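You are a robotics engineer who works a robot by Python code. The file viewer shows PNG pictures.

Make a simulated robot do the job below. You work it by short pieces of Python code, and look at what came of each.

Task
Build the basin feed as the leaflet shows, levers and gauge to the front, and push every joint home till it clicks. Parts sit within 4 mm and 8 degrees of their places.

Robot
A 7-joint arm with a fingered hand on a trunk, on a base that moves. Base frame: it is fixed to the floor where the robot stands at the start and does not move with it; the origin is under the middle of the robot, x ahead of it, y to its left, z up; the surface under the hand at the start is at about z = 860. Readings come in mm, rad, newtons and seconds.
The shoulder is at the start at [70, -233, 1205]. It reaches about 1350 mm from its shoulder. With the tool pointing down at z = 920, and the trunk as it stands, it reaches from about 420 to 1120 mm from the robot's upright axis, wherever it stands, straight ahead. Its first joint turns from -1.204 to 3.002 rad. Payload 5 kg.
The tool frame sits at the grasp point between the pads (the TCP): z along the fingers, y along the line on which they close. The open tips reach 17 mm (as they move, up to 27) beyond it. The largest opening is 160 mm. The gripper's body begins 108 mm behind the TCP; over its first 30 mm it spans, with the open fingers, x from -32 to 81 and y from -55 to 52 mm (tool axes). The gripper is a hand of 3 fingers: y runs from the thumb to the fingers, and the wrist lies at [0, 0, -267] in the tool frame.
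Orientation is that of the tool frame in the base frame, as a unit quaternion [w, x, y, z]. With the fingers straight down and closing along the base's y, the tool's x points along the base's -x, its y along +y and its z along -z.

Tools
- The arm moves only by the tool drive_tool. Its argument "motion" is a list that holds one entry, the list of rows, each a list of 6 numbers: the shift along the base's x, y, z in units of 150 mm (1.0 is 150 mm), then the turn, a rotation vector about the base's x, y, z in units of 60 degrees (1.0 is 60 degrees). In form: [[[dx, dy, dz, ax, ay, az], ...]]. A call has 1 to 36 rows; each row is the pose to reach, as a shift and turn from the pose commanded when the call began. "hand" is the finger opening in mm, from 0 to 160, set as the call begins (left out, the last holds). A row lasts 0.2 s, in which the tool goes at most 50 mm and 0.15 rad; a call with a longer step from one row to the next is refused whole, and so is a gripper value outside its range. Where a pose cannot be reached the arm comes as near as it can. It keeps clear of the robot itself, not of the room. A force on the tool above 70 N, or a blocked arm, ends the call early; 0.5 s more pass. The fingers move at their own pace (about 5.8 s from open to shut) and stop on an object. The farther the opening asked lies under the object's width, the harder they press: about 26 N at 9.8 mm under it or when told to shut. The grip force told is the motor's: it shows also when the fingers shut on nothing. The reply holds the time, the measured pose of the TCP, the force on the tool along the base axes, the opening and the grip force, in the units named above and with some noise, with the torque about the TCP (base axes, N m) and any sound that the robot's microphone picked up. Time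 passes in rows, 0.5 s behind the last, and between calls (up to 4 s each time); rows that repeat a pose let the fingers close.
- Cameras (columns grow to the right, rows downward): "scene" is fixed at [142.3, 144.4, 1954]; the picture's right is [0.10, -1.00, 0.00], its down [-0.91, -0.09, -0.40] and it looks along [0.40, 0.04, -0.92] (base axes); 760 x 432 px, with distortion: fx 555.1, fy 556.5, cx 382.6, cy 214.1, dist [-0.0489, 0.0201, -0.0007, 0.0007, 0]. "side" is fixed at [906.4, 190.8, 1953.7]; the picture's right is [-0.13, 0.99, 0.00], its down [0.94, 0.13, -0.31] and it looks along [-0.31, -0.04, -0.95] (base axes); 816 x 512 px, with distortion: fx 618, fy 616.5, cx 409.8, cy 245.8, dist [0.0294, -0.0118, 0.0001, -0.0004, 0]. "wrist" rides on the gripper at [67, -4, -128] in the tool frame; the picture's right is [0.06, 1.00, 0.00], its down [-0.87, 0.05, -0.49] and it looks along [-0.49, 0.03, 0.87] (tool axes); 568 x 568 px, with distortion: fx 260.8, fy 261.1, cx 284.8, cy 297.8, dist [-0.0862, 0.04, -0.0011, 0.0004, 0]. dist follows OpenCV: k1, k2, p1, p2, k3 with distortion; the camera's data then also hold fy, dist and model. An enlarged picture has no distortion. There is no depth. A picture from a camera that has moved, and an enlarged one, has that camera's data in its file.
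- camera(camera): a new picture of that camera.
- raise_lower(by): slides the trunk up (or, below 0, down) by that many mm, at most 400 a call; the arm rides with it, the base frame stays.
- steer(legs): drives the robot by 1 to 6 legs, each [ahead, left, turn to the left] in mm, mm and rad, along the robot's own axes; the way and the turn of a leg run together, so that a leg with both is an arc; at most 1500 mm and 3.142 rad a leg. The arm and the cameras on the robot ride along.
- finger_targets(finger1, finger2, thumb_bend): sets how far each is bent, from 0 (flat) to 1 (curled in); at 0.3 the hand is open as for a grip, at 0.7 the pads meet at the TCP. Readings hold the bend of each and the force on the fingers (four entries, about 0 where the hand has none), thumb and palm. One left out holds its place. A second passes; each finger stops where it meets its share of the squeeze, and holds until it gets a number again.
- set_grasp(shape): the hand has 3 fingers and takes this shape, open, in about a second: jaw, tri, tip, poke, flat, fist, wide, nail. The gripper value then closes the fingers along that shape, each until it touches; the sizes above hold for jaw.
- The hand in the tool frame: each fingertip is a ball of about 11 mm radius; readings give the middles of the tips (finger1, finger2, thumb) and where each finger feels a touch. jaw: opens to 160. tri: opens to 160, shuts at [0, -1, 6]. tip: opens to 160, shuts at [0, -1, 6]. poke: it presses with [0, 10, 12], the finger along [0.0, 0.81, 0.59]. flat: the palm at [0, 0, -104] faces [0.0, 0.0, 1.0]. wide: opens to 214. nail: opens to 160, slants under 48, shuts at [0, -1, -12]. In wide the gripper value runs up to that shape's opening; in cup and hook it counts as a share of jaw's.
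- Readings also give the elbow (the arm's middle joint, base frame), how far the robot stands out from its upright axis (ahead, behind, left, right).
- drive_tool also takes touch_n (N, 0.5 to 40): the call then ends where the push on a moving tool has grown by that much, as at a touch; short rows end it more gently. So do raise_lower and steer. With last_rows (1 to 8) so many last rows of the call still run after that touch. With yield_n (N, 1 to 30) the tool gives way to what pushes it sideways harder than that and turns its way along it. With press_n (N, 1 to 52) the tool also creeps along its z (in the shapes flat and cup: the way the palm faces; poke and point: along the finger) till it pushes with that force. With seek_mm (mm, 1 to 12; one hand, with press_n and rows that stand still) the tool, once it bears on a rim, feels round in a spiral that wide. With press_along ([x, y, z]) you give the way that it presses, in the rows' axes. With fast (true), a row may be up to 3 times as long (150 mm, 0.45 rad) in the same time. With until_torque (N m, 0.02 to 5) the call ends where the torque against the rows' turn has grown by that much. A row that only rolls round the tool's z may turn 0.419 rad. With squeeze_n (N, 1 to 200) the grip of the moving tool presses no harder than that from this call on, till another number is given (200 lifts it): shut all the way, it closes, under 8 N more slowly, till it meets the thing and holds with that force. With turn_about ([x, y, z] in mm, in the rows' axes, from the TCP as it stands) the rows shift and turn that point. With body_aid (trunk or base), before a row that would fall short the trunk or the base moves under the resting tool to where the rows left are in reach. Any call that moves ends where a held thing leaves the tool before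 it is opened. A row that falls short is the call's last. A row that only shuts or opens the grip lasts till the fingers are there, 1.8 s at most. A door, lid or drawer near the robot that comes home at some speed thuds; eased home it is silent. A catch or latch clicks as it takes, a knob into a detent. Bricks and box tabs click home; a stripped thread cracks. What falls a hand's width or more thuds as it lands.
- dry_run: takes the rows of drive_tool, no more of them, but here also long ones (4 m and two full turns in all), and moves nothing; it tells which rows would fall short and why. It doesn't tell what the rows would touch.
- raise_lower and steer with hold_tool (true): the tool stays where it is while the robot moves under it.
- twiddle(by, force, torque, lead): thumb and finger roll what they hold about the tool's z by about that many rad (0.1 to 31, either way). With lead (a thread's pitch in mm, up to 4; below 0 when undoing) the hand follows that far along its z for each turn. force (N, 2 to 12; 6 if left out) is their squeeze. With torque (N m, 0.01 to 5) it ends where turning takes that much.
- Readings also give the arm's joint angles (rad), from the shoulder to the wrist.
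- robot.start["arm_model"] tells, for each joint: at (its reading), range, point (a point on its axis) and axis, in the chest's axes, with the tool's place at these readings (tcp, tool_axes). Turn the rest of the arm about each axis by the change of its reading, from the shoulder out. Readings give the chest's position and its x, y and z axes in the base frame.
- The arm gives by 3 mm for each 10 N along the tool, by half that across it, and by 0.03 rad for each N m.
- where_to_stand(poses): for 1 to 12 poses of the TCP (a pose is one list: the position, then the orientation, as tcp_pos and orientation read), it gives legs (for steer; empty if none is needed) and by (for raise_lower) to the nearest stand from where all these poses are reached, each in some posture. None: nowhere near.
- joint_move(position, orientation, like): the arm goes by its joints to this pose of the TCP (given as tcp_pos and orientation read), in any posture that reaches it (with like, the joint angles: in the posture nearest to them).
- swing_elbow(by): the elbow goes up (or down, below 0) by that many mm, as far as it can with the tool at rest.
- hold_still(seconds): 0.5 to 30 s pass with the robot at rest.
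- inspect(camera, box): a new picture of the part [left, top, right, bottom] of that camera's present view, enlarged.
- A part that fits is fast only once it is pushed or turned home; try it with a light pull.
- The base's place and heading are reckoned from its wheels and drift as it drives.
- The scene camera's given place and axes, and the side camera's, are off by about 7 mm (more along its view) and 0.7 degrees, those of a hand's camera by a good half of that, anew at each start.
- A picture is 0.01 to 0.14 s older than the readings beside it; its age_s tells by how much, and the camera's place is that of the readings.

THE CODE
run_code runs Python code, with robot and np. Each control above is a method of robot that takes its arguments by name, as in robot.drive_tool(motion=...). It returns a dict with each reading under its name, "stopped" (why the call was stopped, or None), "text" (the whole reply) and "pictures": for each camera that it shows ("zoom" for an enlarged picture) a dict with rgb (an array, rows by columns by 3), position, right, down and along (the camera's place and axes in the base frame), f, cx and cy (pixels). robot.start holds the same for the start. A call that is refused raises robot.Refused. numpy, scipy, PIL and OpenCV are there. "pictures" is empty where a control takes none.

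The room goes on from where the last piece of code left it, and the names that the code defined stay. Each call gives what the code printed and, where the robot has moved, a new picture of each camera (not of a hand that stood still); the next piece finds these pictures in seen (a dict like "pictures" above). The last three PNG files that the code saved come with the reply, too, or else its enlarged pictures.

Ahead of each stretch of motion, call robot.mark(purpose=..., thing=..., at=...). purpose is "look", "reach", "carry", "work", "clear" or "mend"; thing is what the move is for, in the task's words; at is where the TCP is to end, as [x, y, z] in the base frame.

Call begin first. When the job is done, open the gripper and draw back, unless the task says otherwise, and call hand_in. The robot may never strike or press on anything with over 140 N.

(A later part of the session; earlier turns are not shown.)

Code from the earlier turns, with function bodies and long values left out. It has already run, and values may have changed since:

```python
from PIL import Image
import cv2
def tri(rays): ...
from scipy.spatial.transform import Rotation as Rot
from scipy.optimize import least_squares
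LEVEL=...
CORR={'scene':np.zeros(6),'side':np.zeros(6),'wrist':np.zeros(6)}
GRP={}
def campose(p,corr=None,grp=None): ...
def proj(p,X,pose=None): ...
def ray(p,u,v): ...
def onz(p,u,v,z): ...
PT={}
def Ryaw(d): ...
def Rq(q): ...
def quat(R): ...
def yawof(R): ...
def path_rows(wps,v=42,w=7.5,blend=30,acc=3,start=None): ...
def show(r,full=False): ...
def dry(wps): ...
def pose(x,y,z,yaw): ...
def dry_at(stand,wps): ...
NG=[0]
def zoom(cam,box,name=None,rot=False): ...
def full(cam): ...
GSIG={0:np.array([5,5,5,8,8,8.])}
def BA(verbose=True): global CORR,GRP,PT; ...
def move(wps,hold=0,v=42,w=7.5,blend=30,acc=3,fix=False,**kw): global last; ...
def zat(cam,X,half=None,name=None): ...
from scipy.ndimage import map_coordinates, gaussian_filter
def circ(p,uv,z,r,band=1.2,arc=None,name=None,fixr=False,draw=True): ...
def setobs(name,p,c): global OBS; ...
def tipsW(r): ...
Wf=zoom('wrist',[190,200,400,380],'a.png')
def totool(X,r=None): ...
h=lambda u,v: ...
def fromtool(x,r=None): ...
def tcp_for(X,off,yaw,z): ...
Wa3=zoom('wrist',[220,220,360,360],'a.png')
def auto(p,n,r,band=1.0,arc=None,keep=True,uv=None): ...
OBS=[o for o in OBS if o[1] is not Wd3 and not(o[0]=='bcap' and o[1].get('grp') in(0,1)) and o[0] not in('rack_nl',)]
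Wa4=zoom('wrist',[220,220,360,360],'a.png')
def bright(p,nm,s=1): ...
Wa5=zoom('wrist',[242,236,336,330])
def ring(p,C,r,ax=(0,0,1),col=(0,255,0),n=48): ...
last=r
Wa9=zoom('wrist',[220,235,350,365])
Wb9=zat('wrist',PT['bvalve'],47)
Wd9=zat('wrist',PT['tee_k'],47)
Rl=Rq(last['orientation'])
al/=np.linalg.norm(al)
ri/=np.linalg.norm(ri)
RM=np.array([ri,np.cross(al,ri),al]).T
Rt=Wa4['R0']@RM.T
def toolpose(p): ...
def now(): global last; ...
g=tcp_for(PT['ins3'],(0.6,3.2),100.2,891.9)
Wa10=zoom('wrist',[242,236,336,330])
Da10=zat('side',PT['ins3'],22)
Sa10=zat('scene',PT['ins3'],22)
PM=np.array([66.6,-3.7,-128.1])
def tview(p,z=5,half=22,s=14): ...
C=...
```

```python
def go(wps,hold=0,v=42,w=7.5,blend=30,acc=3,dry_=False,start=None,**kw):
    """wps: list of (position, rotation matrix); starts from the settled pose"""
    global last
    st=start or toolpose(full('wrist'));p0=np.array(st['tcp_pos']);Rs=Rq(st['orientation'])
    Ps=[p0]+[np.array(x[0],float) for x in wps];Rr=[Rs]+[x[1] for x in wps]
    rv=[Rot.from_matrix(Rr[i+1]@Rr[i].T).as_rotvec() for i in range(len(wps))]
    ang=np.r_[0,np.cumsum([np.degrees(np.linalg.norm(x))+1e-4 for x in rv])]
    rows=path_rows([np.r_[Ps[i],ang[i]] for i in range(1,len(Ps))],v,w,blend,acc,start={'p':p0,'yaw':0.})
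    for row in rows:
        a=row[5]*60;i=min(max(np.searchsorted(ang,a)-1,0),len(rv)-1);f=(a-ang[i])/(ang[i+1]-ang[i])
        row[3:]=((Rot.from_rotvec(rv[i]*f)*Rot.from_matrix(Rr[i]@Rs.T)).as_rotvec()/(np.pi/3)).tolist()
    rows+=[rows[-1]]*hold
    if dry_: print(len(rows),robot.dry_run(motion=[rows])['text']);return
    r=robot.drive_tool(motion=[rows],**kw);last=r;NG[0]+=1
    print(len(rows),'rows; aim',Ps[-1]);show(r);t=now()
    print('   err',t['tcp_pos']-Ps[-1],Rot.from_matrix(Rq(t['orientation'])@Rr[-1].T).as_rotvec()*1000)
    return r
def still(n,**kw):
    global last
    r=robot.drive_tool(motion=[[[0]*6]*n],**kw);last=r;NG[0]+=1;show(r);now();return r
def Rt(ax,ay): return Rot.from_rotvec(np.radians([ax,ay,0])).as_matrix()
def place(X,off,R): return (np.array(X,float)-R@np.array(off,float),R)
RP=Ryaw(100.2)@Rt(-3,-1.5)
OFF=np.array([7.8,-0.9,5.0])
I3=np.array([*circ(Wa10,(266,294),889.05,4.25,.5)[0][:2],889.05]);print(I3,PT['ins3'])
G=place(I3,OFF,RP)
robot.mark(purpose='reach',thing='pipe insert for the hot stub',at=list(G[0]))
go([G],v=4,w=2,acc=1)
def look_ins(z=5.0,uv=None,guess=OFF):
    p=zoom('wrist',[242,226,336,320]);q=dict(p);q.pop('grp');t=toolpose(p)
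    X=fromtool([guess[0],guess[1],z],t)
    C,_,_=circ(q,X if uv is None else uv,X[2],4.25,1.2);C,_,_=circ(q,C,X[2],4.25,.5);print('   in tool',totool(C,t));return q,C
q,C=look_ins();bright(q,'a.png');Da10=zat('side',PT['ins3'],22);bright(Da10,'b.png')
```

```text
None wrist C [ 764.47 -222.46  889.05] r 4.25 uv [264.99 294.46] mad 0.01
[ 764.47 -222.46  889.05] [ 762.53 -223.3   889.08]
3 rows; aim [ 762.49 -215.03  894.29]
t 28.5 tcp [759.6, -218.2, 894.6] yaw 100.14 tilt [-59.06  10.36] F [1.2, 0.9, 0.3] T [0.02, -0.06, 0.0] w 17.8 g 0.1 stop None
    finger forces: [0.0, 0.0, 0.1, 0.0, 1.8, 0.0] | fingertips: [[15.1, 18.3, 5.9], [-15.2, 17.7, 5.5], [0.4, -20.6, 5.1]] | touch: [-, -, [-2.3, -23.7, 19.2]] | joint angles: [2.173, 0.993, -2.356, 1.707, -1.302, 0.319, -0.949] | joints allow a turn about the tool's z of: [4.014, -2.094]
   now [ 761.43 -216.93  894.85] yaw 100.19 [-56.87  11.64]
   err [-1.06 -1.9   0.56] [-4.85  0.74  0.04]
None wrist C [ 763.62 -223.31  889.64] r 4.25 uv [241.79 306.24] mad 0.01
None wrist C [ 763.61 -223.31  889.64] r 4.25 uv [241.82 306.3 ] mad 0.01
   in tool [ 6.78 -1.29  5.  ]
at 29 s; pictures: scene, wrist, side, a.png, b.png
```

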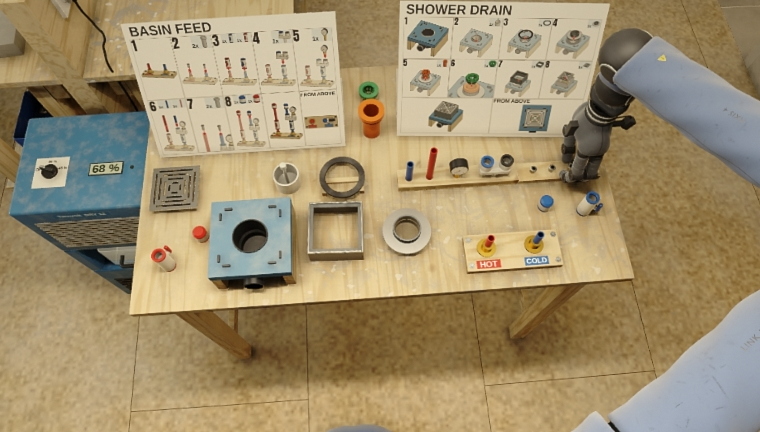

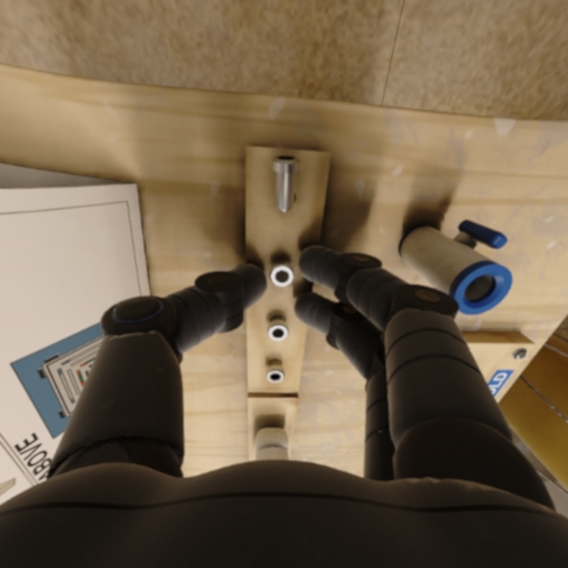

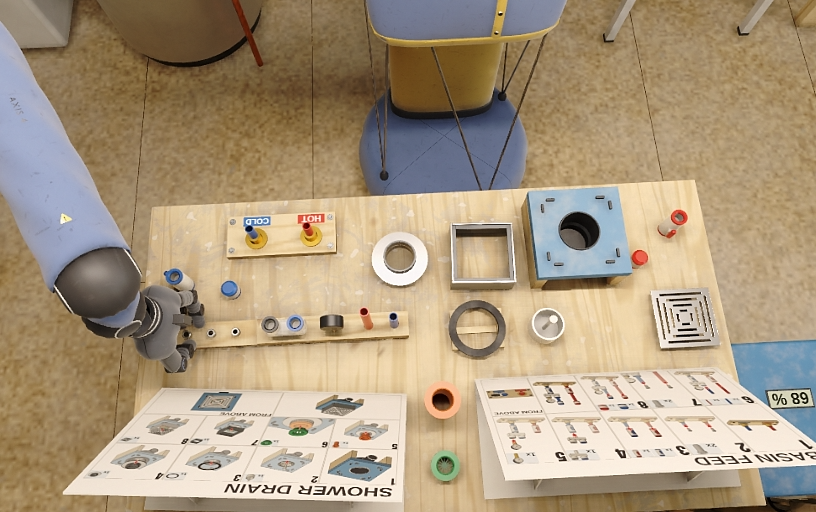

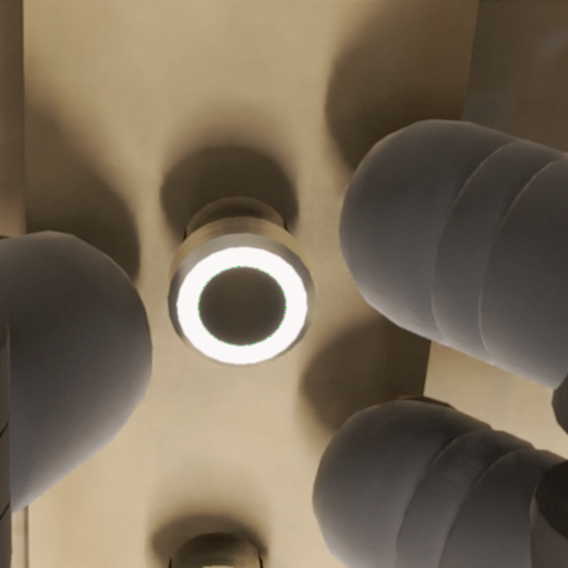

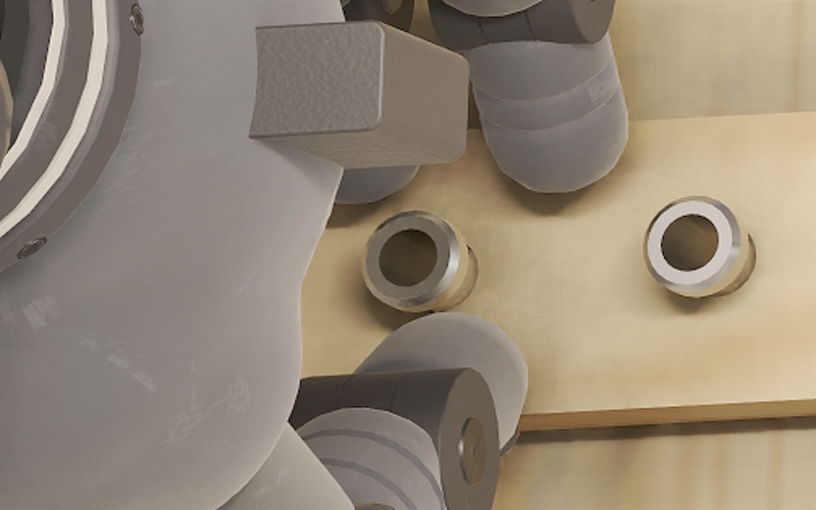

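```python
RP=Ryaw(100.2)
I3=np.array([763.3,-223.2,889.05])
G=place(I3,OFF,RP)
robot.mark(purpose='mend',thing='pipe insert (change to nail pinch)',at=[G[0][0],G[0][1],965])
go([(G[0]+[1,0,20],Ryaw(100.2)@Rt(-2,-1)),(np.r_[G[0][:2],965],RP)],v=25,acc=2)
r=robot.set_grasp(shape='nail');last=r;show(r)
robot.mark(purpose='reach',thing='pipe insert for the hot stub',at=[G[0][0],G[0][1],880])
go([(np.r_[G[0][:2],925],RP)],v=1.6,acc=1,hand=16)
bright(zoom('wrist',[170,200,400,430]),'a.png');Da11=zat('side',fromtool([0,0,0]),30);bright(Da11,'b.png');Sa11=zat('scene',fromtool([0,0,0]),30);bright(Sa11,'c.png')
```

```text
5 rows; aim [ 761.03 -215.68  965.  ]
t 29.9 tcp [760.7, -215.3, 963.1] yaw 100.07 tilt [-3.07  2.57] F [1.0, -0.6, 0.1] T [0.02, -0.03, 0.02] w 15.1 g 0.1 stop None
    finger forces: [0.1, 0.1, 0.1, 0.0, 0.0, 0.0] | fingertips: [[15.1, 18.3, 5.9], [-15.2, 17.7, 5.5], [-0.3, -19.8, 5.2]] | joint angles: [2.274, 1.005, -2.337, 1.742, -1.368, 0.321, -0.939] | joints allow a turn about the tool's z of: [3.84, -2.094]
   now [ 760.68 -215.48  962.89] yaw 100.07 [-2.64  2.32]
   err [-0.36  0.21 -2.11] [ 2.31  2.64 -2.29]
t 30.8 tcp [760.6, -215.4, 963.0] yaw 100.07 tilt [-3.07  2.57] F [1.1, -0.5, 0.7] T [-0.01, -0.01, 0.01] w 158.9 g 0.1 stop None
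    finger forces: [0.0, 0.0, 0.0, 0.0, 0.0, 0.1] | fingertips: [[15.6, 85.7, 8.2], [-15.2, 83.7, 8.4], [0.3, -88.0, 6.3]] | joint angles: [2.274, 1.005, -2.337, 1.742, -1.37, 0.321, -0.939]
25 rows; aim [ 761.03 -215.68  925.  ]
t 36.7 tcp [762.2, -215.9, 926.5] yaw 99.98 tilt [2.57 3.06] F [-0.3, 0.8, 0.4] T [0.01, 0.02, 0.01] w 15.9 g 0.0 stop None
    finger forces: [0.0, 0.0, 0.0, 0.1, 0.0, 0.0] | fingertips: [[15.5, 19.6, -12.5], [-15.0, 17.4, -11.4], [-0.3, -19.9, -12.8]] | joint angles: [2.222, 1.018, -2.332, 1.752, -1.325, 0.278, -0.925] | joints allow a turn about the tool's z of: [3.84, -2.094]
   now [ 761.38 -213.54  926.71] yaw 100.10 [0.8  1.84]
   err [0.35 2.14 1.71] [ 1.84 -0.8  -1.8 ]
at 37 s; pictures: scene, wrist, side, a.png, b.png, c.png
```

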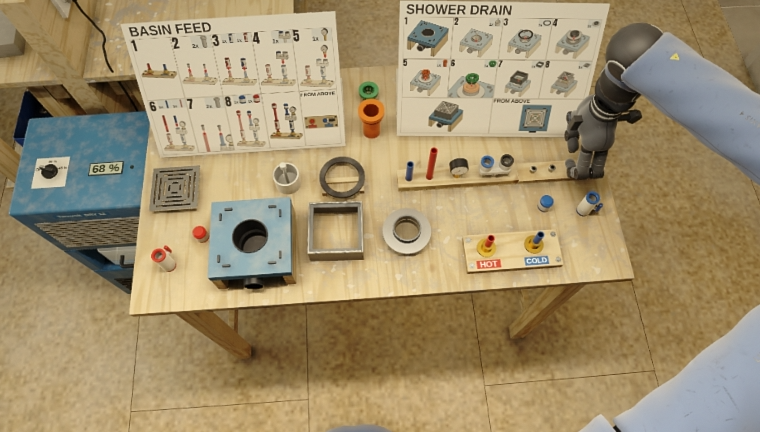

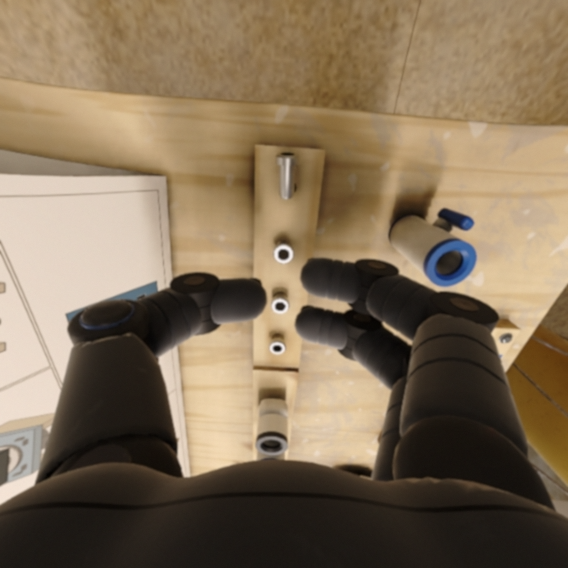

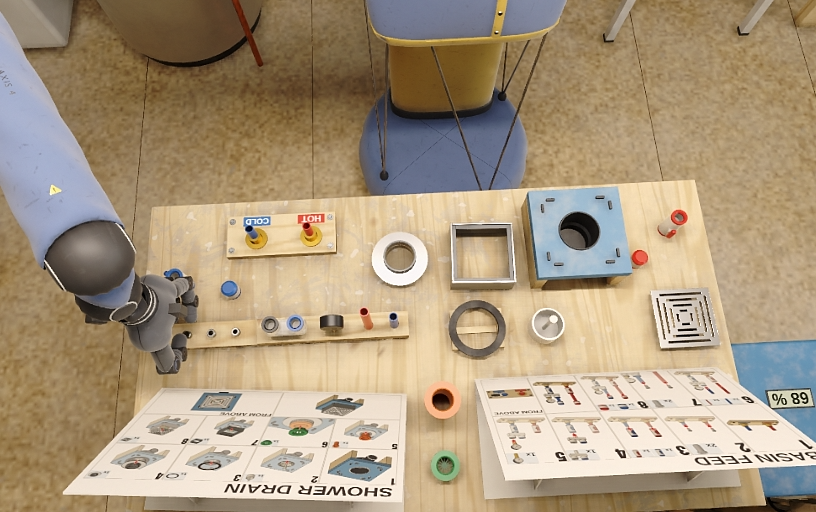

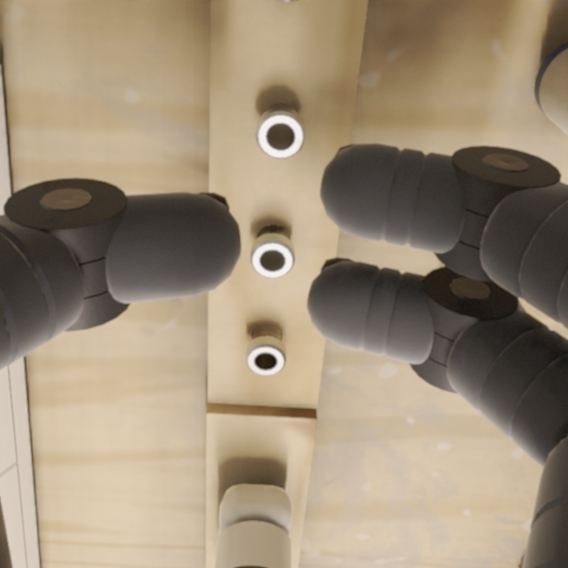

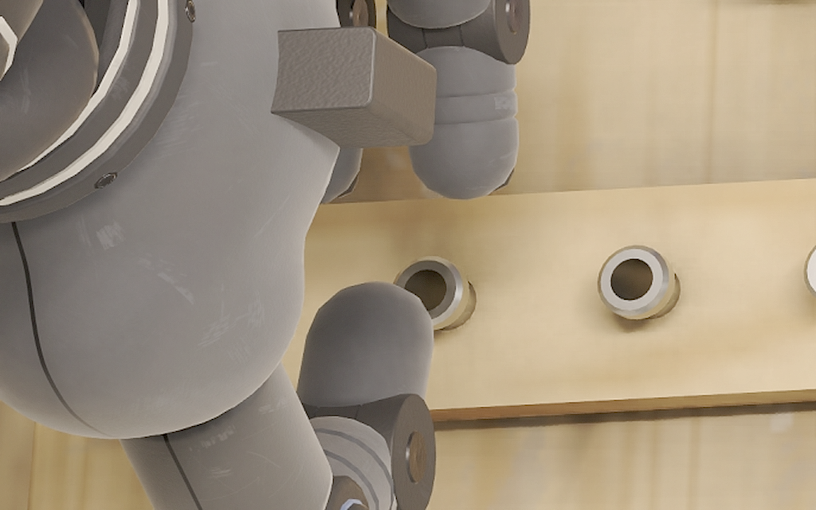

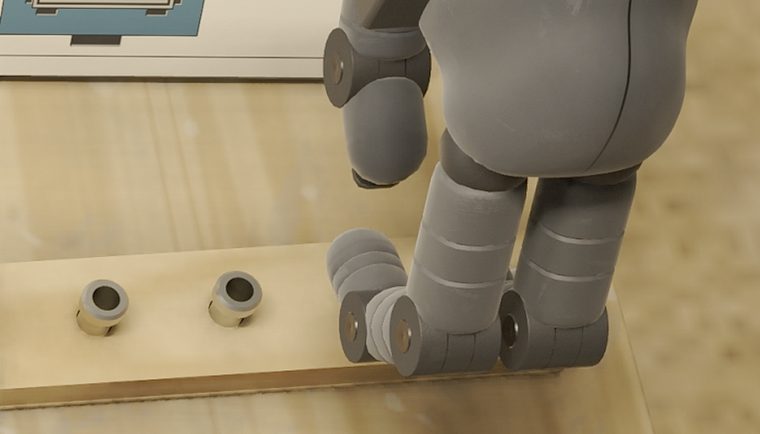

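```python
KNOWN=[]
KT=[('f1hub2',Wf,[26.05,41.7,-11.5],[.3,.8,1.5]),('thhub2',Wf,[13.25,-34.5,-19.3],[.3,.8,1.5]),('ins4',Wa3,[-.3,4.0,4.2],[.6,.6,.6])]
def truetool(p,c=None,g=None):
    c=c or CORR
    o,R=campose(p,c,g);Rt_=R@(RM@cv2.Rodrigues(c['wrist'][3:]*1e-3)[0]).T
    return o-Rt_@(PM+RM@c['wrist'][:3]),Rt_
GS=np.array([.9,.9,.9,2,2,2.])
def BA(verbose=True):
    global CORR,GRP,PT
    names=sorted({o[0] for o in OBS}); names=[n for n in names if sum(o[0]==n for o in OBS)>1]
    ob=[o for o in OBS if o[0] in names]
    grps=sorted({o[1]['grp'] for o in ob if 'grp' in o[1]})
    X0=[PT[n] if n in PT else tri([ray(o[1],o[2],o[3]) for o in ob if o[0]==n])[0] for n in names]
    cams=['scene','side','wrist']
    x0=np.concatenate([CORR[c] for c in cams]+[GRP.get(g,np.zeros(6)) for g in grps]+X0)
    pics={id(o[1]):o[1] for o in ob}
    idx={i:[j for j,o in enumerate(ob) if id(o[1])==i] for i in pics}
    ni=np.array([names.index(o[0]) for o in ob]); uv=np.array([[o[2],o[3]] for o in ob],float)
    def unpack(x):
        return {c:x[6*i:6*i+6] for i,c in enumerate(cams)},{g:x[18+6*i:24+6*i] for i,g in enumerate(grps)},x[18+6*len(grps):].reshape(-1,3)
    def reproj(x):
        c,g,X=unpack(x);e=np.zeros_like(uv)
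        for i,p in pics.items(): e[idx[i]]=proj(p,X[ni[idx[i]]],campose(p,c,g))-uv[idx[i]]
        return e
    def res(x):
        c,g,X=unpack(x)
        r=[reproj(x).ravel()/0.6]
        for cam in cams: r.append(c[cam]/((0.55 if cam=='wrist' else 1.3)*np.array([4,4,7,8,8,8])))
        for k in g: r.append(g[k]/GSIG.get(k,GS))
        for L in LEVEL:
            z=np.array([X[names.index(n),2] for n in L if n in names]); r.append((z-z.mean())/0.1)
        for n,p,P,s in KT:
            o,R=truetool(p,c,g);r.append(((X[names.index(n)]-o)@R-P)/np.array(s))
        return np.concatenate(r)
    s=least_squares(res,x0,loss='soft_l1',f_scale=2,max_nfev=40)
    CORR,GRP,X=unpack(s.x);PT.update(dict(zip(names,X)))
    e=reproj(s.x)
    print('rms',np.sqrt((e**2).mean()),CORR)
    for o,ee in zip(ob,e):
        if np.abs(ee).max()>1.8: print('  big',o[0],o[1]['cam'],o[1].get('grp'),ee)
    if verbose:
        print(GRP)
        for n in names:
            if verbose is True or n in verbose: print(n,PT[n])
OBS=[o for o in OBS if o[1] is not Wb9]
Wa12=zoom('wrist',[220,235,350,365])
for n in ('ins1','ins2','ins3'):
    C=auto(Wa12,n,4.2,1.4,keep=False);auto(Wa12,n,4.2,.6,uv=C)
Wb12=zat('wrist',PT['bvalve'],47);C=auto(Wb12,'bvalve',10,1.5,keep=False);auto(Wb12,'bvalve',13.9,.7,uv=C)
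Wd12=zat('wrist',PT['tee_k'],47);auto(Wd12,'tee_k',10,1.5)
Wc12=zoom('wrist',[242,130,336,224],'b.png')
BA()
Image.fromarray(np.hstack([Wa12['ov'],Wb12['ov'],Wd12['ov']])).save('a.png')
o,R=truetool(Wa12);print(o,yawof(R),R[:2,2]*1000)
for p,uv in((Wa3,(281,275)),(Wa4,(273,272)),(Wa10,(266,294))):
    o,R=truetool(p);C,_,_=circ(p,uv,o[2]-4.2,4.25,.5,draw=False);print((C-o)@R)
```

```text
ins1 wrist C [ 748.34 -140.04  888.94] r 5.25 uv [254.95 489.7 ] mad 0.22
ins1 wrist C [ 749.01 -138.99  888.94] r 4.13 uv [250.41 493.08] mad 0.02
ins2 wrist C [ 755.79 -181.36  889.01] r 5.27 uv [267.23 306.59] mad 0.22
ins2 wrist C [ 756.41 -180.31  889.01] r 4.18 uv [262.48 310.77] mad 0.02
ins3 wrist C [ 763.15 -222.6   889.08] r 5.26 uv [282.82  81.56] mad 0.19
ins3 wrist C [ 763.81 -221.59  889.08] r 4.20 uv [277.31  86.45] mad 0.02
bvalve wrist C [ 672.63 -252.09  925.  ] r 9.64 uv [260.24 298.85] mad 0.09
bvalve wrist C [ 672.93 -252.38  925.  ] r 13.95 uv [259.18 295.47] mad 0.01
tee_k wrist C [736.75 -70.66 934.56] r 9.89 uv [276.76 285.4 ] mad 0.01
rms 0.4450004795644497 {'scene': array([ 2.23,  3.52, -4.13, -1.72,  7.02, -7.2 ]), 'side': array([-3.6 , -0.84,  0.82,  4.4 ,  0.5 ,  9.73]), 'wrist': array([ 1.51, -0.12, -6.73, -0.35, -3.23, -7.43])}
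  big rackc scene None [ 0.58 -2.18]
{0: array([-3.95,  1.99,  1.58,  4.43, -3.  ,  3.17]), 1: array([ 0.2 ,  0.06,  0.29,  3.52, -0.08, -2.53]), 2: array([ 0.63, -0.26,  0.39, -1.53, -0.83,  0.05]), 4: array([-0.2 ,  0.  , -0.14, -1.36, -0.21, -0.3 ]), 7: array([ 0.07,  0.09, -1.01,  0.32,  1.43, -1.28]), 8: array([0.22, 0.03, 0.41, 0.5 , 0.08, 0.62]), 9: array([-0.65,  0.41, -0.01, -0.43, -0.61,  0.79]), 13: array([ 0.52, -0.94, -0.37, -0.47,  0.08,  0.97])}
bc_fl [573.22 524.25 938.85]
bc_fr [600.95 367.18 938.8 ]
bc_nl [416.32 496.14 938.82]
bc_nr [444.15 339.48 938.82]
bcap [ 673.11 -167.73  891.36]
bolt1 [569.21  -3.7  880.09]
bolt2 [ 600.69 -180.67  880.24]
bolt3 [514.25 -13.67 880.1 ]
bolt4 [ 545.91 -191.05  880.12]
bpipe [699.74 131.09 943.33]
bvalve [ 671.94 -253.03  925.82]
cold [ 573.66 -140.3   935.25]
f1hub2 [ 738.34 -232.37  979.15]
green [920.98 244.42 880.81]
hot [555.95 -41.83 935.24]
ins1 [ 747.99 -139.82  889.77]
ins2 [ 755.35 -181.08  889.83]
ins3 [ 762.74 -222.35  889.9 ]
ins4 [ 770.19 -263.63  889.95]
lf_br [775.09 281.14 863.91]
orange [823.07 226.52 943.12]
rackc [ 752.89 -290.97  875.89]
rcap [525.83 554.81 891.47]
rpipe [707.63  87.12 993.1 ]
rvalve [455.31 609.64 925.78]
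splat [ 692.3  -122.5   859.21]
tee_b [728.49 -30.28 935.49]
tee_k [735.84 -71.7  935.47]
thhub2 [ 763.96 -305.29  986.78]
[ 761.08 -214.58  926.6 ] 100.05108742482722 [0.15 2.17]
None wrist C [ 770.12 -263.61  890.1 ] r 4.27 uv [280.9  275.32] mad 0.01
[-0.76  4.15  4.21]
None wrist C [ 769.83 -264.81  889.89] r 4.30 uv [272.35 272.52] mad 0.06
[-0.38  2.85  4.2 ]
None wrist C [ 763.72 -222.08  889.82] r 4.25 uv [265.   294.46] mad 0.01
[1.19 1.97 4.18]
at 37 s; pictures: b.png, a.png
```

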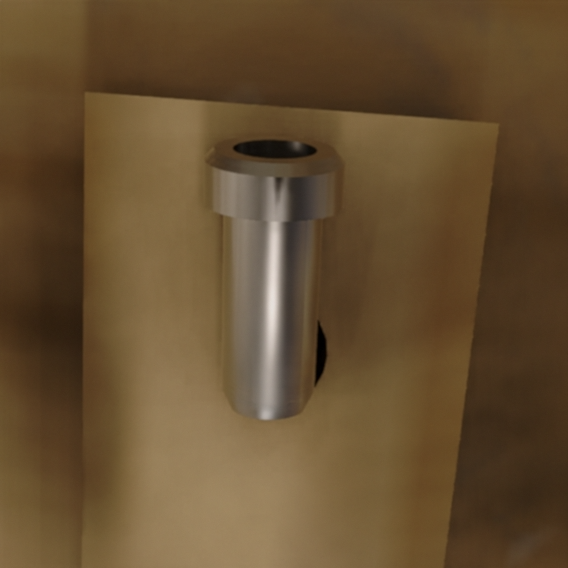

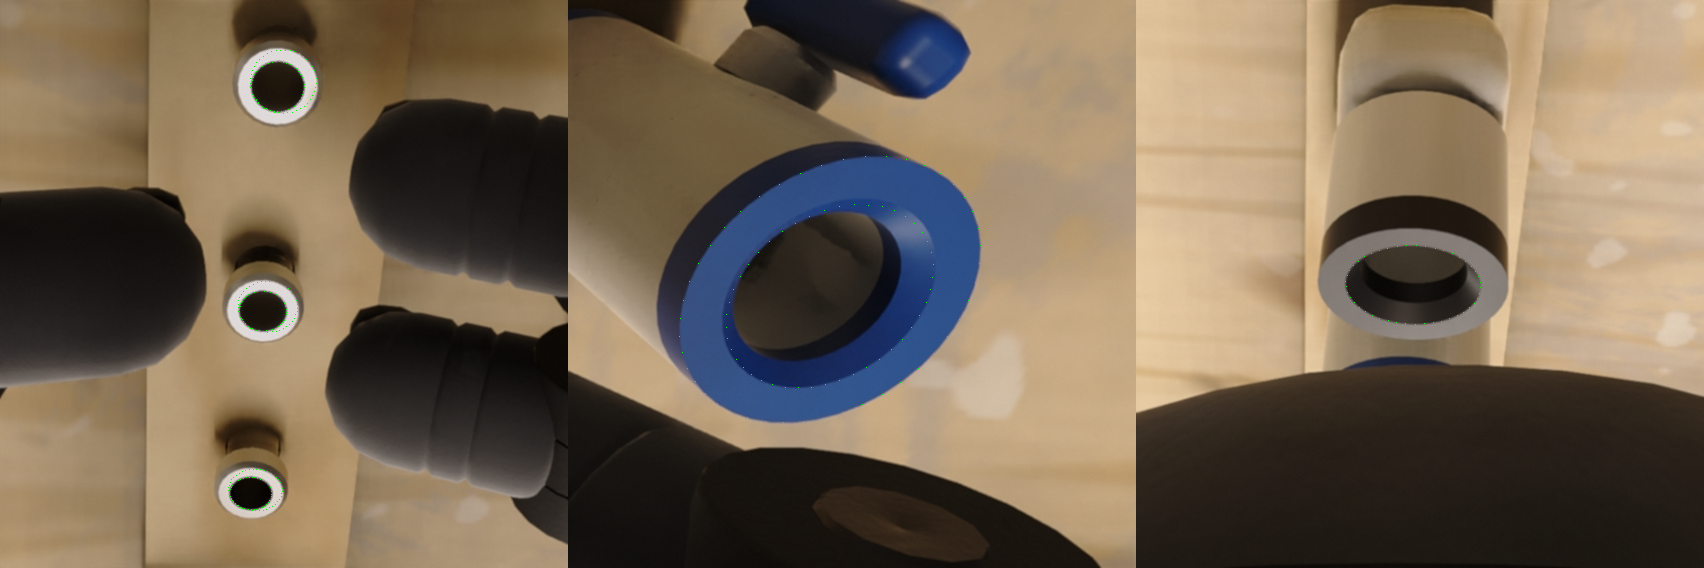

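```python
def tp(p):
    o,R=truetool(p);return {'tcp_pos':o,'orientation':quat(R)}
def circ2(p,X,r,band=.6,search=3.0,arc=None,name=None,sign=0):
    """coarse search with fixed radius, then fine fit"""
    im=p.setdefault('sm',np.stack([gaussian_filter(p['rgb'][...,c].astype(float),0.8) for c in range(3)]))
    th=np.radians(np.linspace(*(arc or (0,352)),45));U=np.stack([np.cos(th),np.sin(th),0*th],-1)
    s=np.arange(-search,search+.01,.2);D=np.stack(np.meshgrid(s,s,[0]),-1).reshape(-1,3)
    def samp(rr):
        q=proj(p,np.array(X)+D[:,None]+U[None]*rr);return np.stack([map_coordinates(im[c],[q[...,1],q[...,0]],order=1,mode='nearest') for c in range(3)],-1)
    sc=np.sqrt(np.linalg.norm(samp(r+.3)-samp(r-.3),axis=-1)).sum(1)
    C=np.array(X)+D[sc.argmax()]
    return circ(p,C,C[2],r,band,arc=arc,name=name)
RAD={'ins':4.22,'bva':10,'rva':10,'tee':9.9,'bca':10,'rca':10,'hot':7.5,'col':7.5}
def resect(items,keep=True):
    """items: (name, pic, [arc or uv]); solves this group's correction"""
    ob=[]
    for it in items:
        n,p=it[:2];ex=it[2] if len(it)>2 else {}
        c=ex['uv'] if 'uv' in ex else circ2(p,PT[n],ex.get('r',RAD.get(n[:3])),arc=ex.get('arc'),name=n)[2]
        ob.append((n,p,np.array(c,float)))
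        if keep: setobs(n,p,c)
    gid=ob[0][1]['grp']
    f=lambda g:np.r_[np.concatenate([(proj(p,PT[n],campose(p,CORR,{gid:g}))-c)/1.0 for n,p,c in ob]),g/GS]
    s=least_squares(f,np.zeros(6),loss='soft_l1');GRP[gid]=s.x
    t=tp(ob[0][1]);R=Rq(t['orientation'])
    print('resect',s.x,'res',s.fun[:-6],'\n   true',t['tcp_pos'],'yaw %.2f'%yawof(R),R[:2,2]*1000);return t
OFF=np.array([-0.3,3.0,-15.5])
G=place(PT['ins3'],OFF,RP)
robot.mark(purpose='reach',thing='pipe insert for the hot stub',at=list(G[0]))
go([(G[0]+[0,0,22],RP),G],v=5,acc=3,start=tp(Wa12),touch_n=3)
Wa13=zoom('wrist',[205,240,365,400])
t=resect([(n,Wa13) for n in ('ins1','ins2','ins3')]);print(totool(PT['ins3'],t))
bright(Wa13,'a.png');Da13=zat('side',PT['ins3'],22);bright(Da13,'b.png');Sa13=zat('scene',PT['ins3'],22);bright(Sa13,'c.png')
```

```text
14 rows; aim [ 765.74 -222.11  874.4 ]
t 40.0 tcp [766.0, -223.6, 875.9] yaw 99.98 tilt [2.57 3.06] F [0.3, 0.1, 0.5] T [-0.07, 0.01, -0.01] w 16.1 g 0.1 stop None
    finger forces: [0.1, 0.1, 0.0, 0.0, 0.0, 0.0] | fingertips: [[15.5, 19.6, -12.5], [-15.0, 17.4, -11.4], [-0.3, -19.9, -12.8]] | joint angles: [2.155, 1.021, -2.354, 1.735, -1.255, 0.239, -0.934] | joints allow a turn about the tool's z of: [4.014, -2.094]
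   now [ 766.5  -222.26  875.49] yaw 100.05 [1.3  3.21]
   err [ 0.76 -0.14  1.09] [ 3.21 -1.29 -2.58]
ins1 wrist C [ 746.78 -141.63  889.77] r 4.47 uv [274.51 579.64] mad 0.08
ins2 wrist C [ 754.88 -180.89  889.83] r 4.16 uv [282.23 428.92] mad 0.02
ins3 wrist C [ 762.28 -222.3   889.9 ] r 4.20 uv [300.07 224.76] mad 0.02
resect [-0.36 -0.25 -1.07 -0.68 -0.86  1.  ] res [-5.03  3.18  0.73 -1.98  0.18 -0.01] 
   true [ 767.12 -222.78  876.34] yaw 99.98 [1.38 3.93]
[ -1.24   4.21 -13.56]
at 40 s; pictures: scene, wrist, side, a.png, b.png, c.png
```

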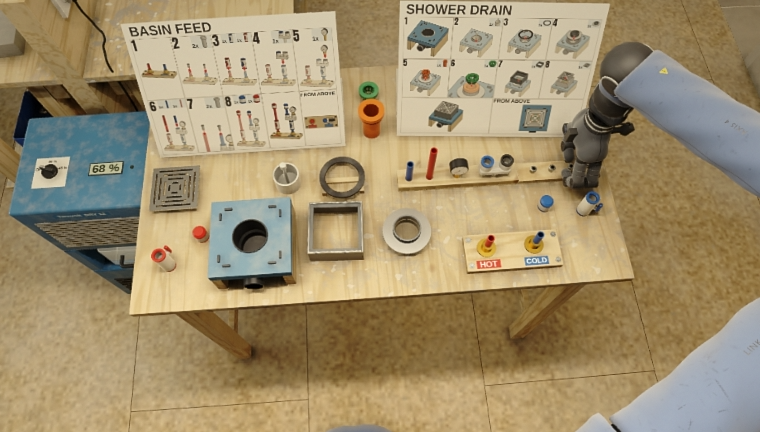

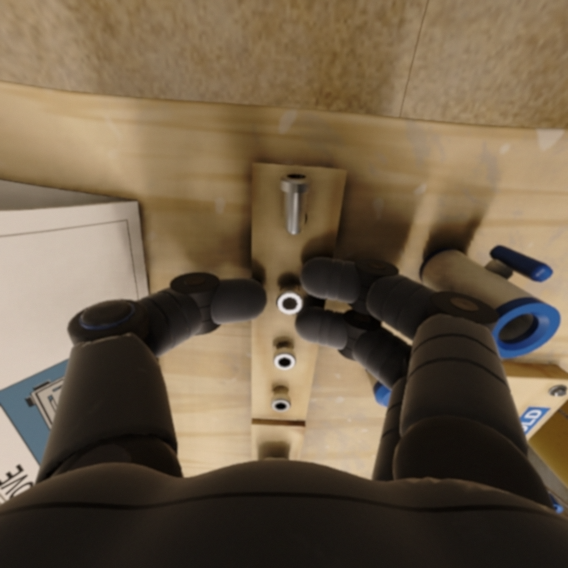

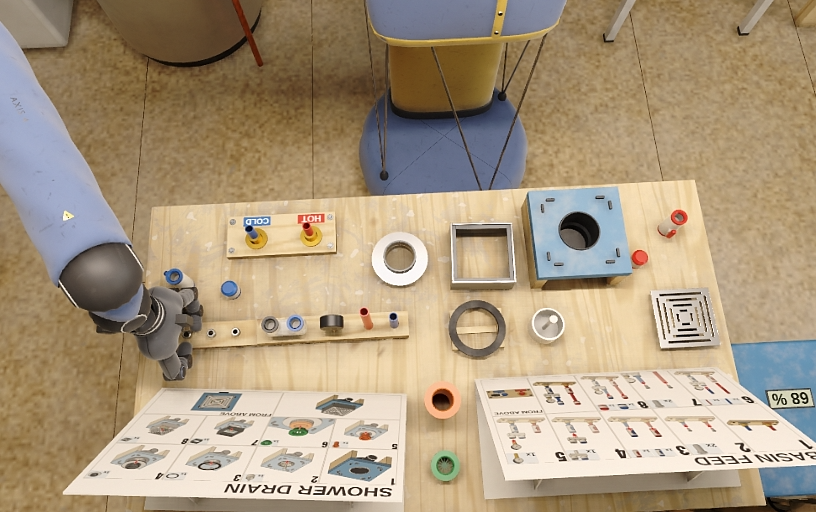

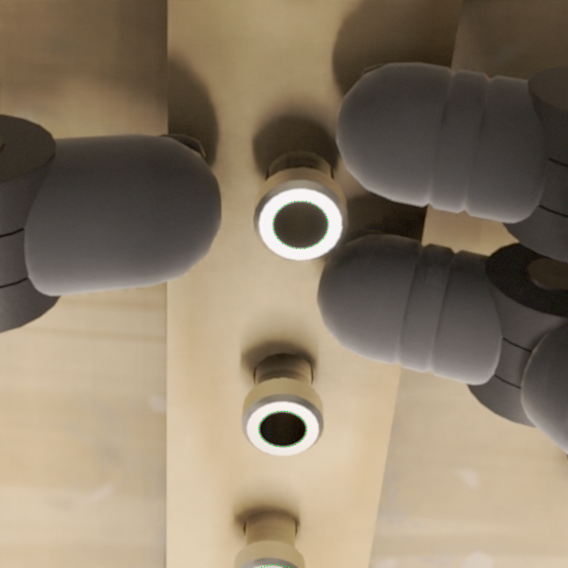

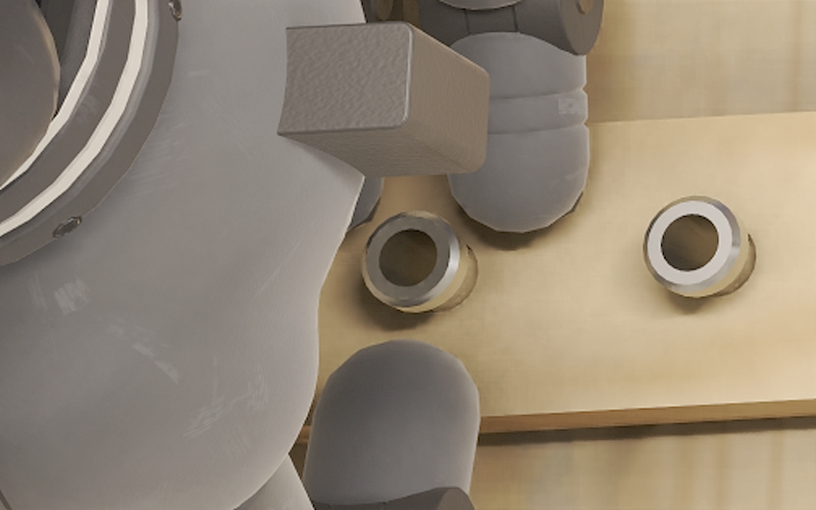

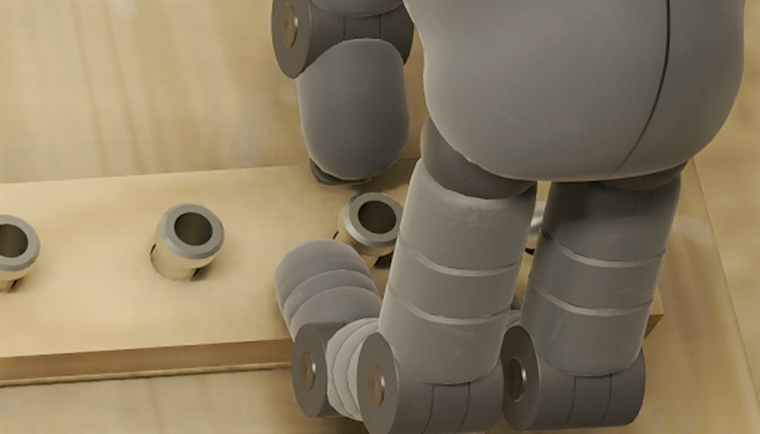

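```python
OBS=[o for o in OBS if o[1] is not Wa13]
Wa13=zoom('wrist',[215,282,355,422]);Wb13=zoom('wrist',[474,280,568,374]);Wc13=zoom('wrist',[245,150,350,255])
t=resect([(n,Wa13) for n in ('ins1','ins2','ins3')]+[('bvalve',Wb13,{'r':13.9,'arc':(140,330)})]);print(totool(PT['ins3'],t))
Image.fromarray(np.hstack([Wa13['ov'],Wb13['ov'],Wc13['rgb']])).save('a.png');print(proj(Wc13,PT['rackc']))
```

```text
ins1 wrist C [ 747.93 -138.78  889.77] r 4.20 uv [266.32 498.41] mad 0.02
ins2 wrist C [ 755.35 -180.58  889.83] r 4.22 uv [281.92 319.5 ] mad 0.02
ins3 wrist C [ 762.76 -222.33  889.9 ] r 4.26 uv [302.21  87.09] mad 0.02
bvalve wrist C [ 670.68 -253.19  925.82] r 14.13 uv [296.01 314.51] mad 0.01
resect [-0.4  -0.03  0.31  0.68 -0.01  0.63] res [ 0.11 -0.15  0.08 -0.1  -0.21 -0.09 -0.01  0.15] 
   true [ 766.88 -222.12  875.16] yaw 100.02 [1.17 2.48]
[ -0.53   4.1  -14.75]
[543.78 109.31]
at 40 s; pictures: a.png
```

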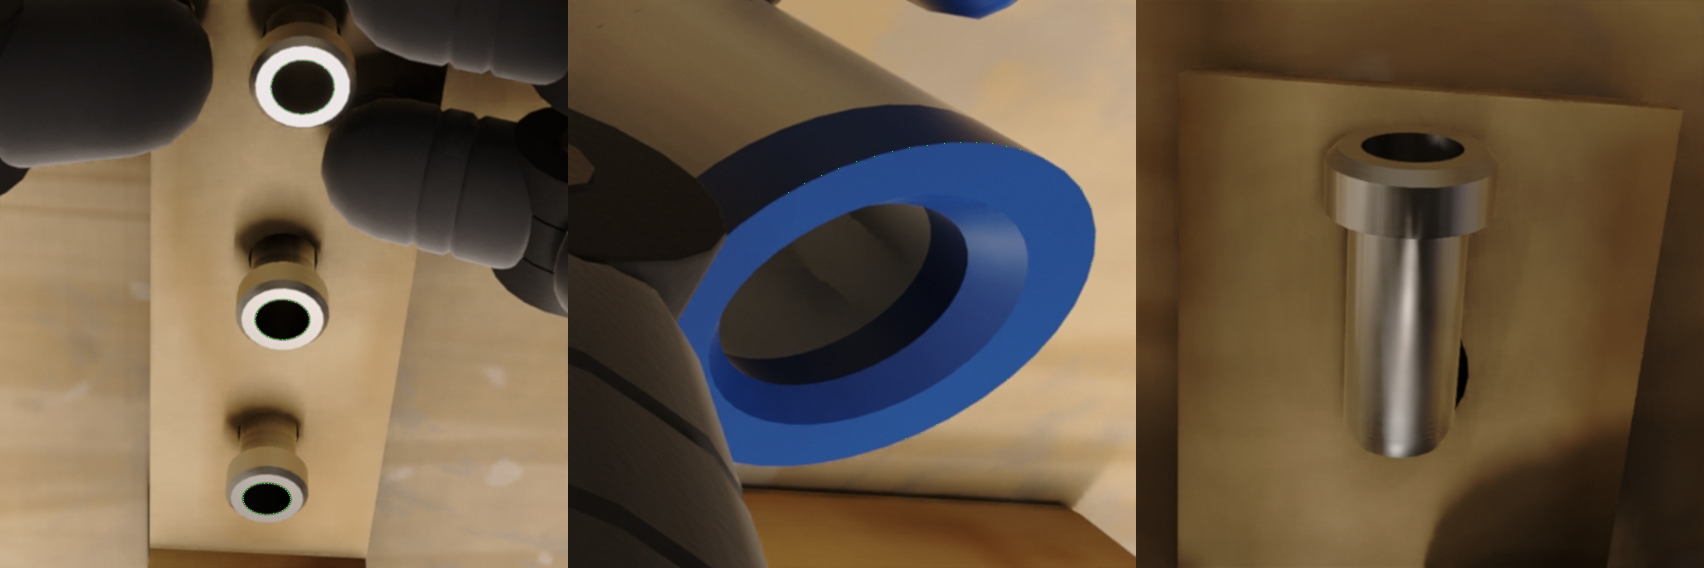

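```python
go([place(PT['ins3'],[-.3,3.0,-15.3],Rq(t['orientation']))],v=5,acc=1,hold=4,start=t,hand=0,squeeze_n=7)
def look_ins(guess,box=[242,250,336,344]):
    p=zoom('wrist',box);t=tp(p);X=fromtool(guess,t)
    C,r_,_=circ2(p,X,4.25,.5);print('   in tool',totool(C,t));return p,C
q,C=look_ins([-.3,3,-15.3]);bright(q,'a.png');Da14=zat('side',PT['ins3'],22);bright(Da14,'b.png')
```

```text
5 rows; aim [ 765.76 -222.08  874.6 ]
t 41.5 tcp [765.3, -223.5, 874.4] yaw 99.98 tilt [2.57 3.06] F [-0.4, -0.2, 0.3] T [-0.01, 0.03, -0.01] w 1.4 g 6.9 stop None
    mean force: [-0.04, -0.17, 0.75] | finger forces: [3.1, 3.3, 0.0, 0.0, 3.8, 0.0] | fingertips: [[14.8, 9.4, -12.8], [-15.8, 9.0, -12.7], [0.0, -11.7, -15.3]] | touch: [[7.2, 7.3, -13.1], [-7.6, 6.6, -12.9], [0.1, -2.2, -13.2]] | joint angles: [2.155, 1.023, -2.354, 1.737, -1.255, 0.237, -0.932] | joints allow a turn about the tool's z of: [4.014, -2.094]
   now [ 765.99 -222.49  874.11] yaw 100.02 [1.77 3.65]
   err [ 0.23 -0.41 -0.49] [ 1.18 -0.6   0.05]
None wrist C [ 760.28 -222.93  889.41] r 4.28 uv [304.78 329.5 ] mad 0.11
   in tool [ -0.61   5.66 -15.31]
at 41 s; pictures: scene, wrist, side, a.png, b.png
```

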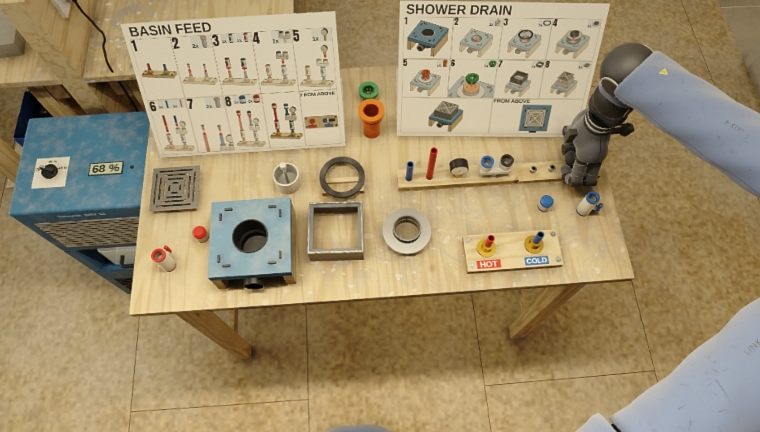

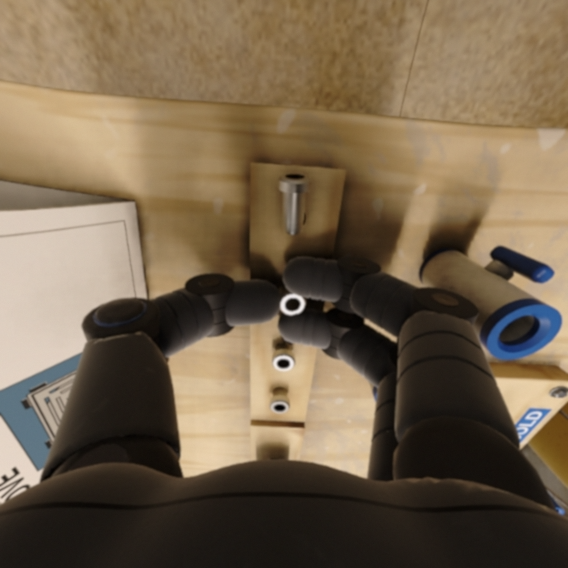

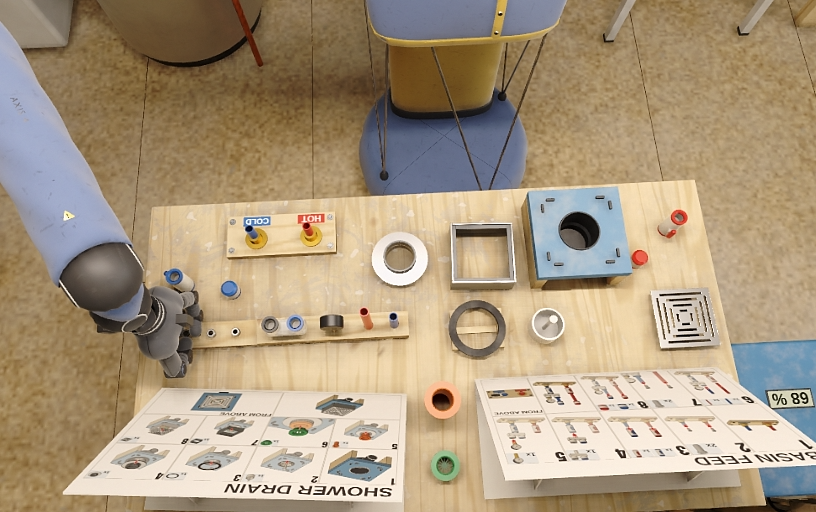

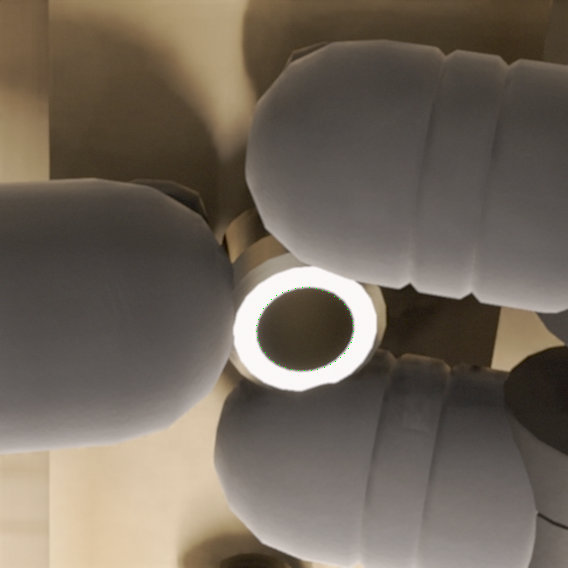

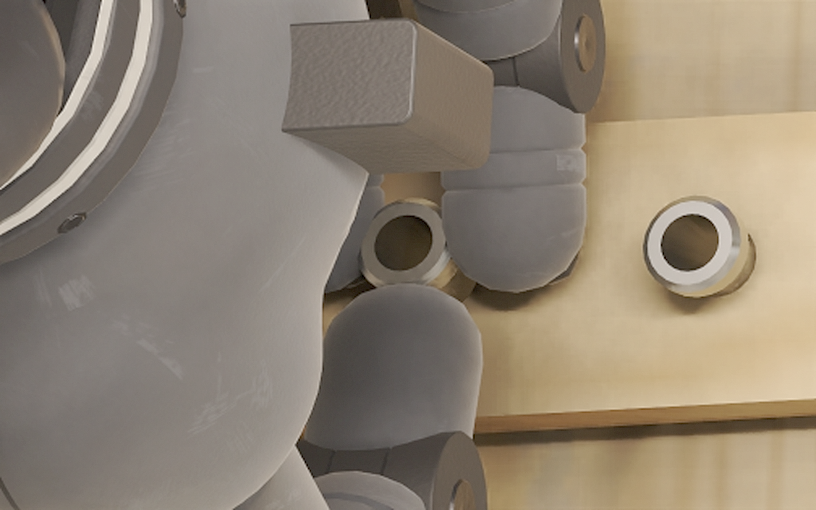

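```python
def basis(n):
    n=n/np.linalg.norm(n);a=np.cross([0,1,0.] if abs(n[1])<.8 else [0,0,1.],n);a/=np.linalg.norm(a);return a,np.cross(n,a),n
def fit3(pics,C,n,circles,band=.6,iters=4,fixz=False):
    """circles: list of (radius, offset along axis). 5-dof fit of coaxial circles in several pictures"""
    C=np.array(C,float);n=np.array(n,float);th=np.linspace(0,2*np.pi,72,endpoint=False)
    for it in range(iters):
        a,b,n=basis(n);U=np.outer(np.cos(th),a)+np.outer(np.sin(th),b);data=[]
        for p in pics:
            im=p.setdefault('sm',np.stack([gaussian_filter(p['rgb'][...,c].astype(float),0.8) for c in range(3)]))
            o,_=campose(p)
            for r,dz in circles:
                ds=np.linspace(-1,1,31)*(band if it<2 else band*.6)
                P=C+n*dz+U[:,None]*(r+ds)[None,:,None];q=proj(p,P)
                val=np.stack([map_coordinates(im[c],[q[...,1],q[...,0]],order=1,mode='nearest') for c in range(3)],-1)
                g=np.linalg.norm(np.gradient(gaussian_filter(val,(0,1.5,0)),axis=1),axis=-1);k=g.argmax(1)
                wt=np.minimum(1,g.max(1)/np.median(g.max(1)))*((k>0)&(k<30))
                data.append((o,P[np.arange(72),k]-o,wt,r,dz))
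        def f(x):
            nn=n+a*x[3]+b*x[4];nn=nn/np.linalg.norm(nn);out=[]
            for j,(o,d,wt,r,dz) in enumerate(data):
                c=x[:3]+nn*dz;E=o+d*(((c-o)@nn)/(d@nn))[:,None]
                out.append(wt*(np.linalg.norm(E-c,axis=1)-r-x[5+j]))
            return np.concatenate(out+[x[5:]*1.5,[(x[2]-C[2])*(3 if fixz else .02)]])
        s=least_squares(f,np.r_[C,0,0,np.zeros(len(data))],loss='cauchy',f_scale=.08)
        C=s.x[:3];n=n+a*s.x[3]+b*s.x[4];n/=np.linalg.norm(n)
    for p in pics:
        p.pop('ov',None)
        for r,dz in circles: ring(p,C+n*dz,r,n,col=(255,0,0))
    print('fit3 C',C,'axis',n*100,'tilt %.1f'%np.degrees(np.arccos(abs(n[2]))),'dr',s.x[5:],'mad %.3f'%np.median(np.abs(s.fun)))
    return C,n
INS=[(4.25,0),(6.25,0)]
fit3([Wa13,Da13],PT['ins3'],[0,0,1],INS)
Wa14=zoom('wrist',[215,282,355,422]);Wb14=zoom('wrist',[474,280,568,374])
t=resect([(n,Wa14) for n in ('ins1','ins2')]+[('bvalve',Wb14,{'r':13.9,'arc':(140,330)})])
C,n=fit3([q,Da14],C+[0,0,.5],[-.15,0,1],INS);print(totool(C,t),n@Rq(t['orientation']))
fit3([q],C,n,INS)
bright(q,'a.png');bright(Da14,'b.png')
```

```text
fit3 C [ 762.71 -222.26  889.77] axis [  0.28   0.13 100.  ] tilt 0.2 dr [-0.03  0.1   0.08  0.03] mad 0.027
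ins1 wrist C [ 747.66 -139.61  889.77] r 4.16 uv [262.31 504.66] mad 0.02
ins2 wrist C [ 755.07 -181.08  889.83] r 4.18 uv [277.38 325.09] mad 0.02
bvalve wrist C [ 671.52 -253.33  925.82] r 13.96 uv [301.8  324.99] mad 0.01
resect [-0.21  0.17  0.34  0.74 -0.    0.96] res [ 0.04 -0.3  -0.09 -0.04  0.01  0.15] 
   true [ 766.15 -222.23  873.85] yaw 99.98 [1.49 2.83]
fit3 C [ 760.67 -223.29  890.25] axis [-9.96 -2.11 99.48] tilt 5.8 dr [0.01 0.05 0.08 0.01] mad 0.044
[  0.05   5.55 -16.42] [ 0.   0.1 -1. ]
fit3 C [ 760.78 -223.88  891.25] axis [-10.9   -2.35  99.38] tilt 6.4 dr [-0.02  0.01] mad 0.018
at 41 s; pictures: a.png, b.png
```

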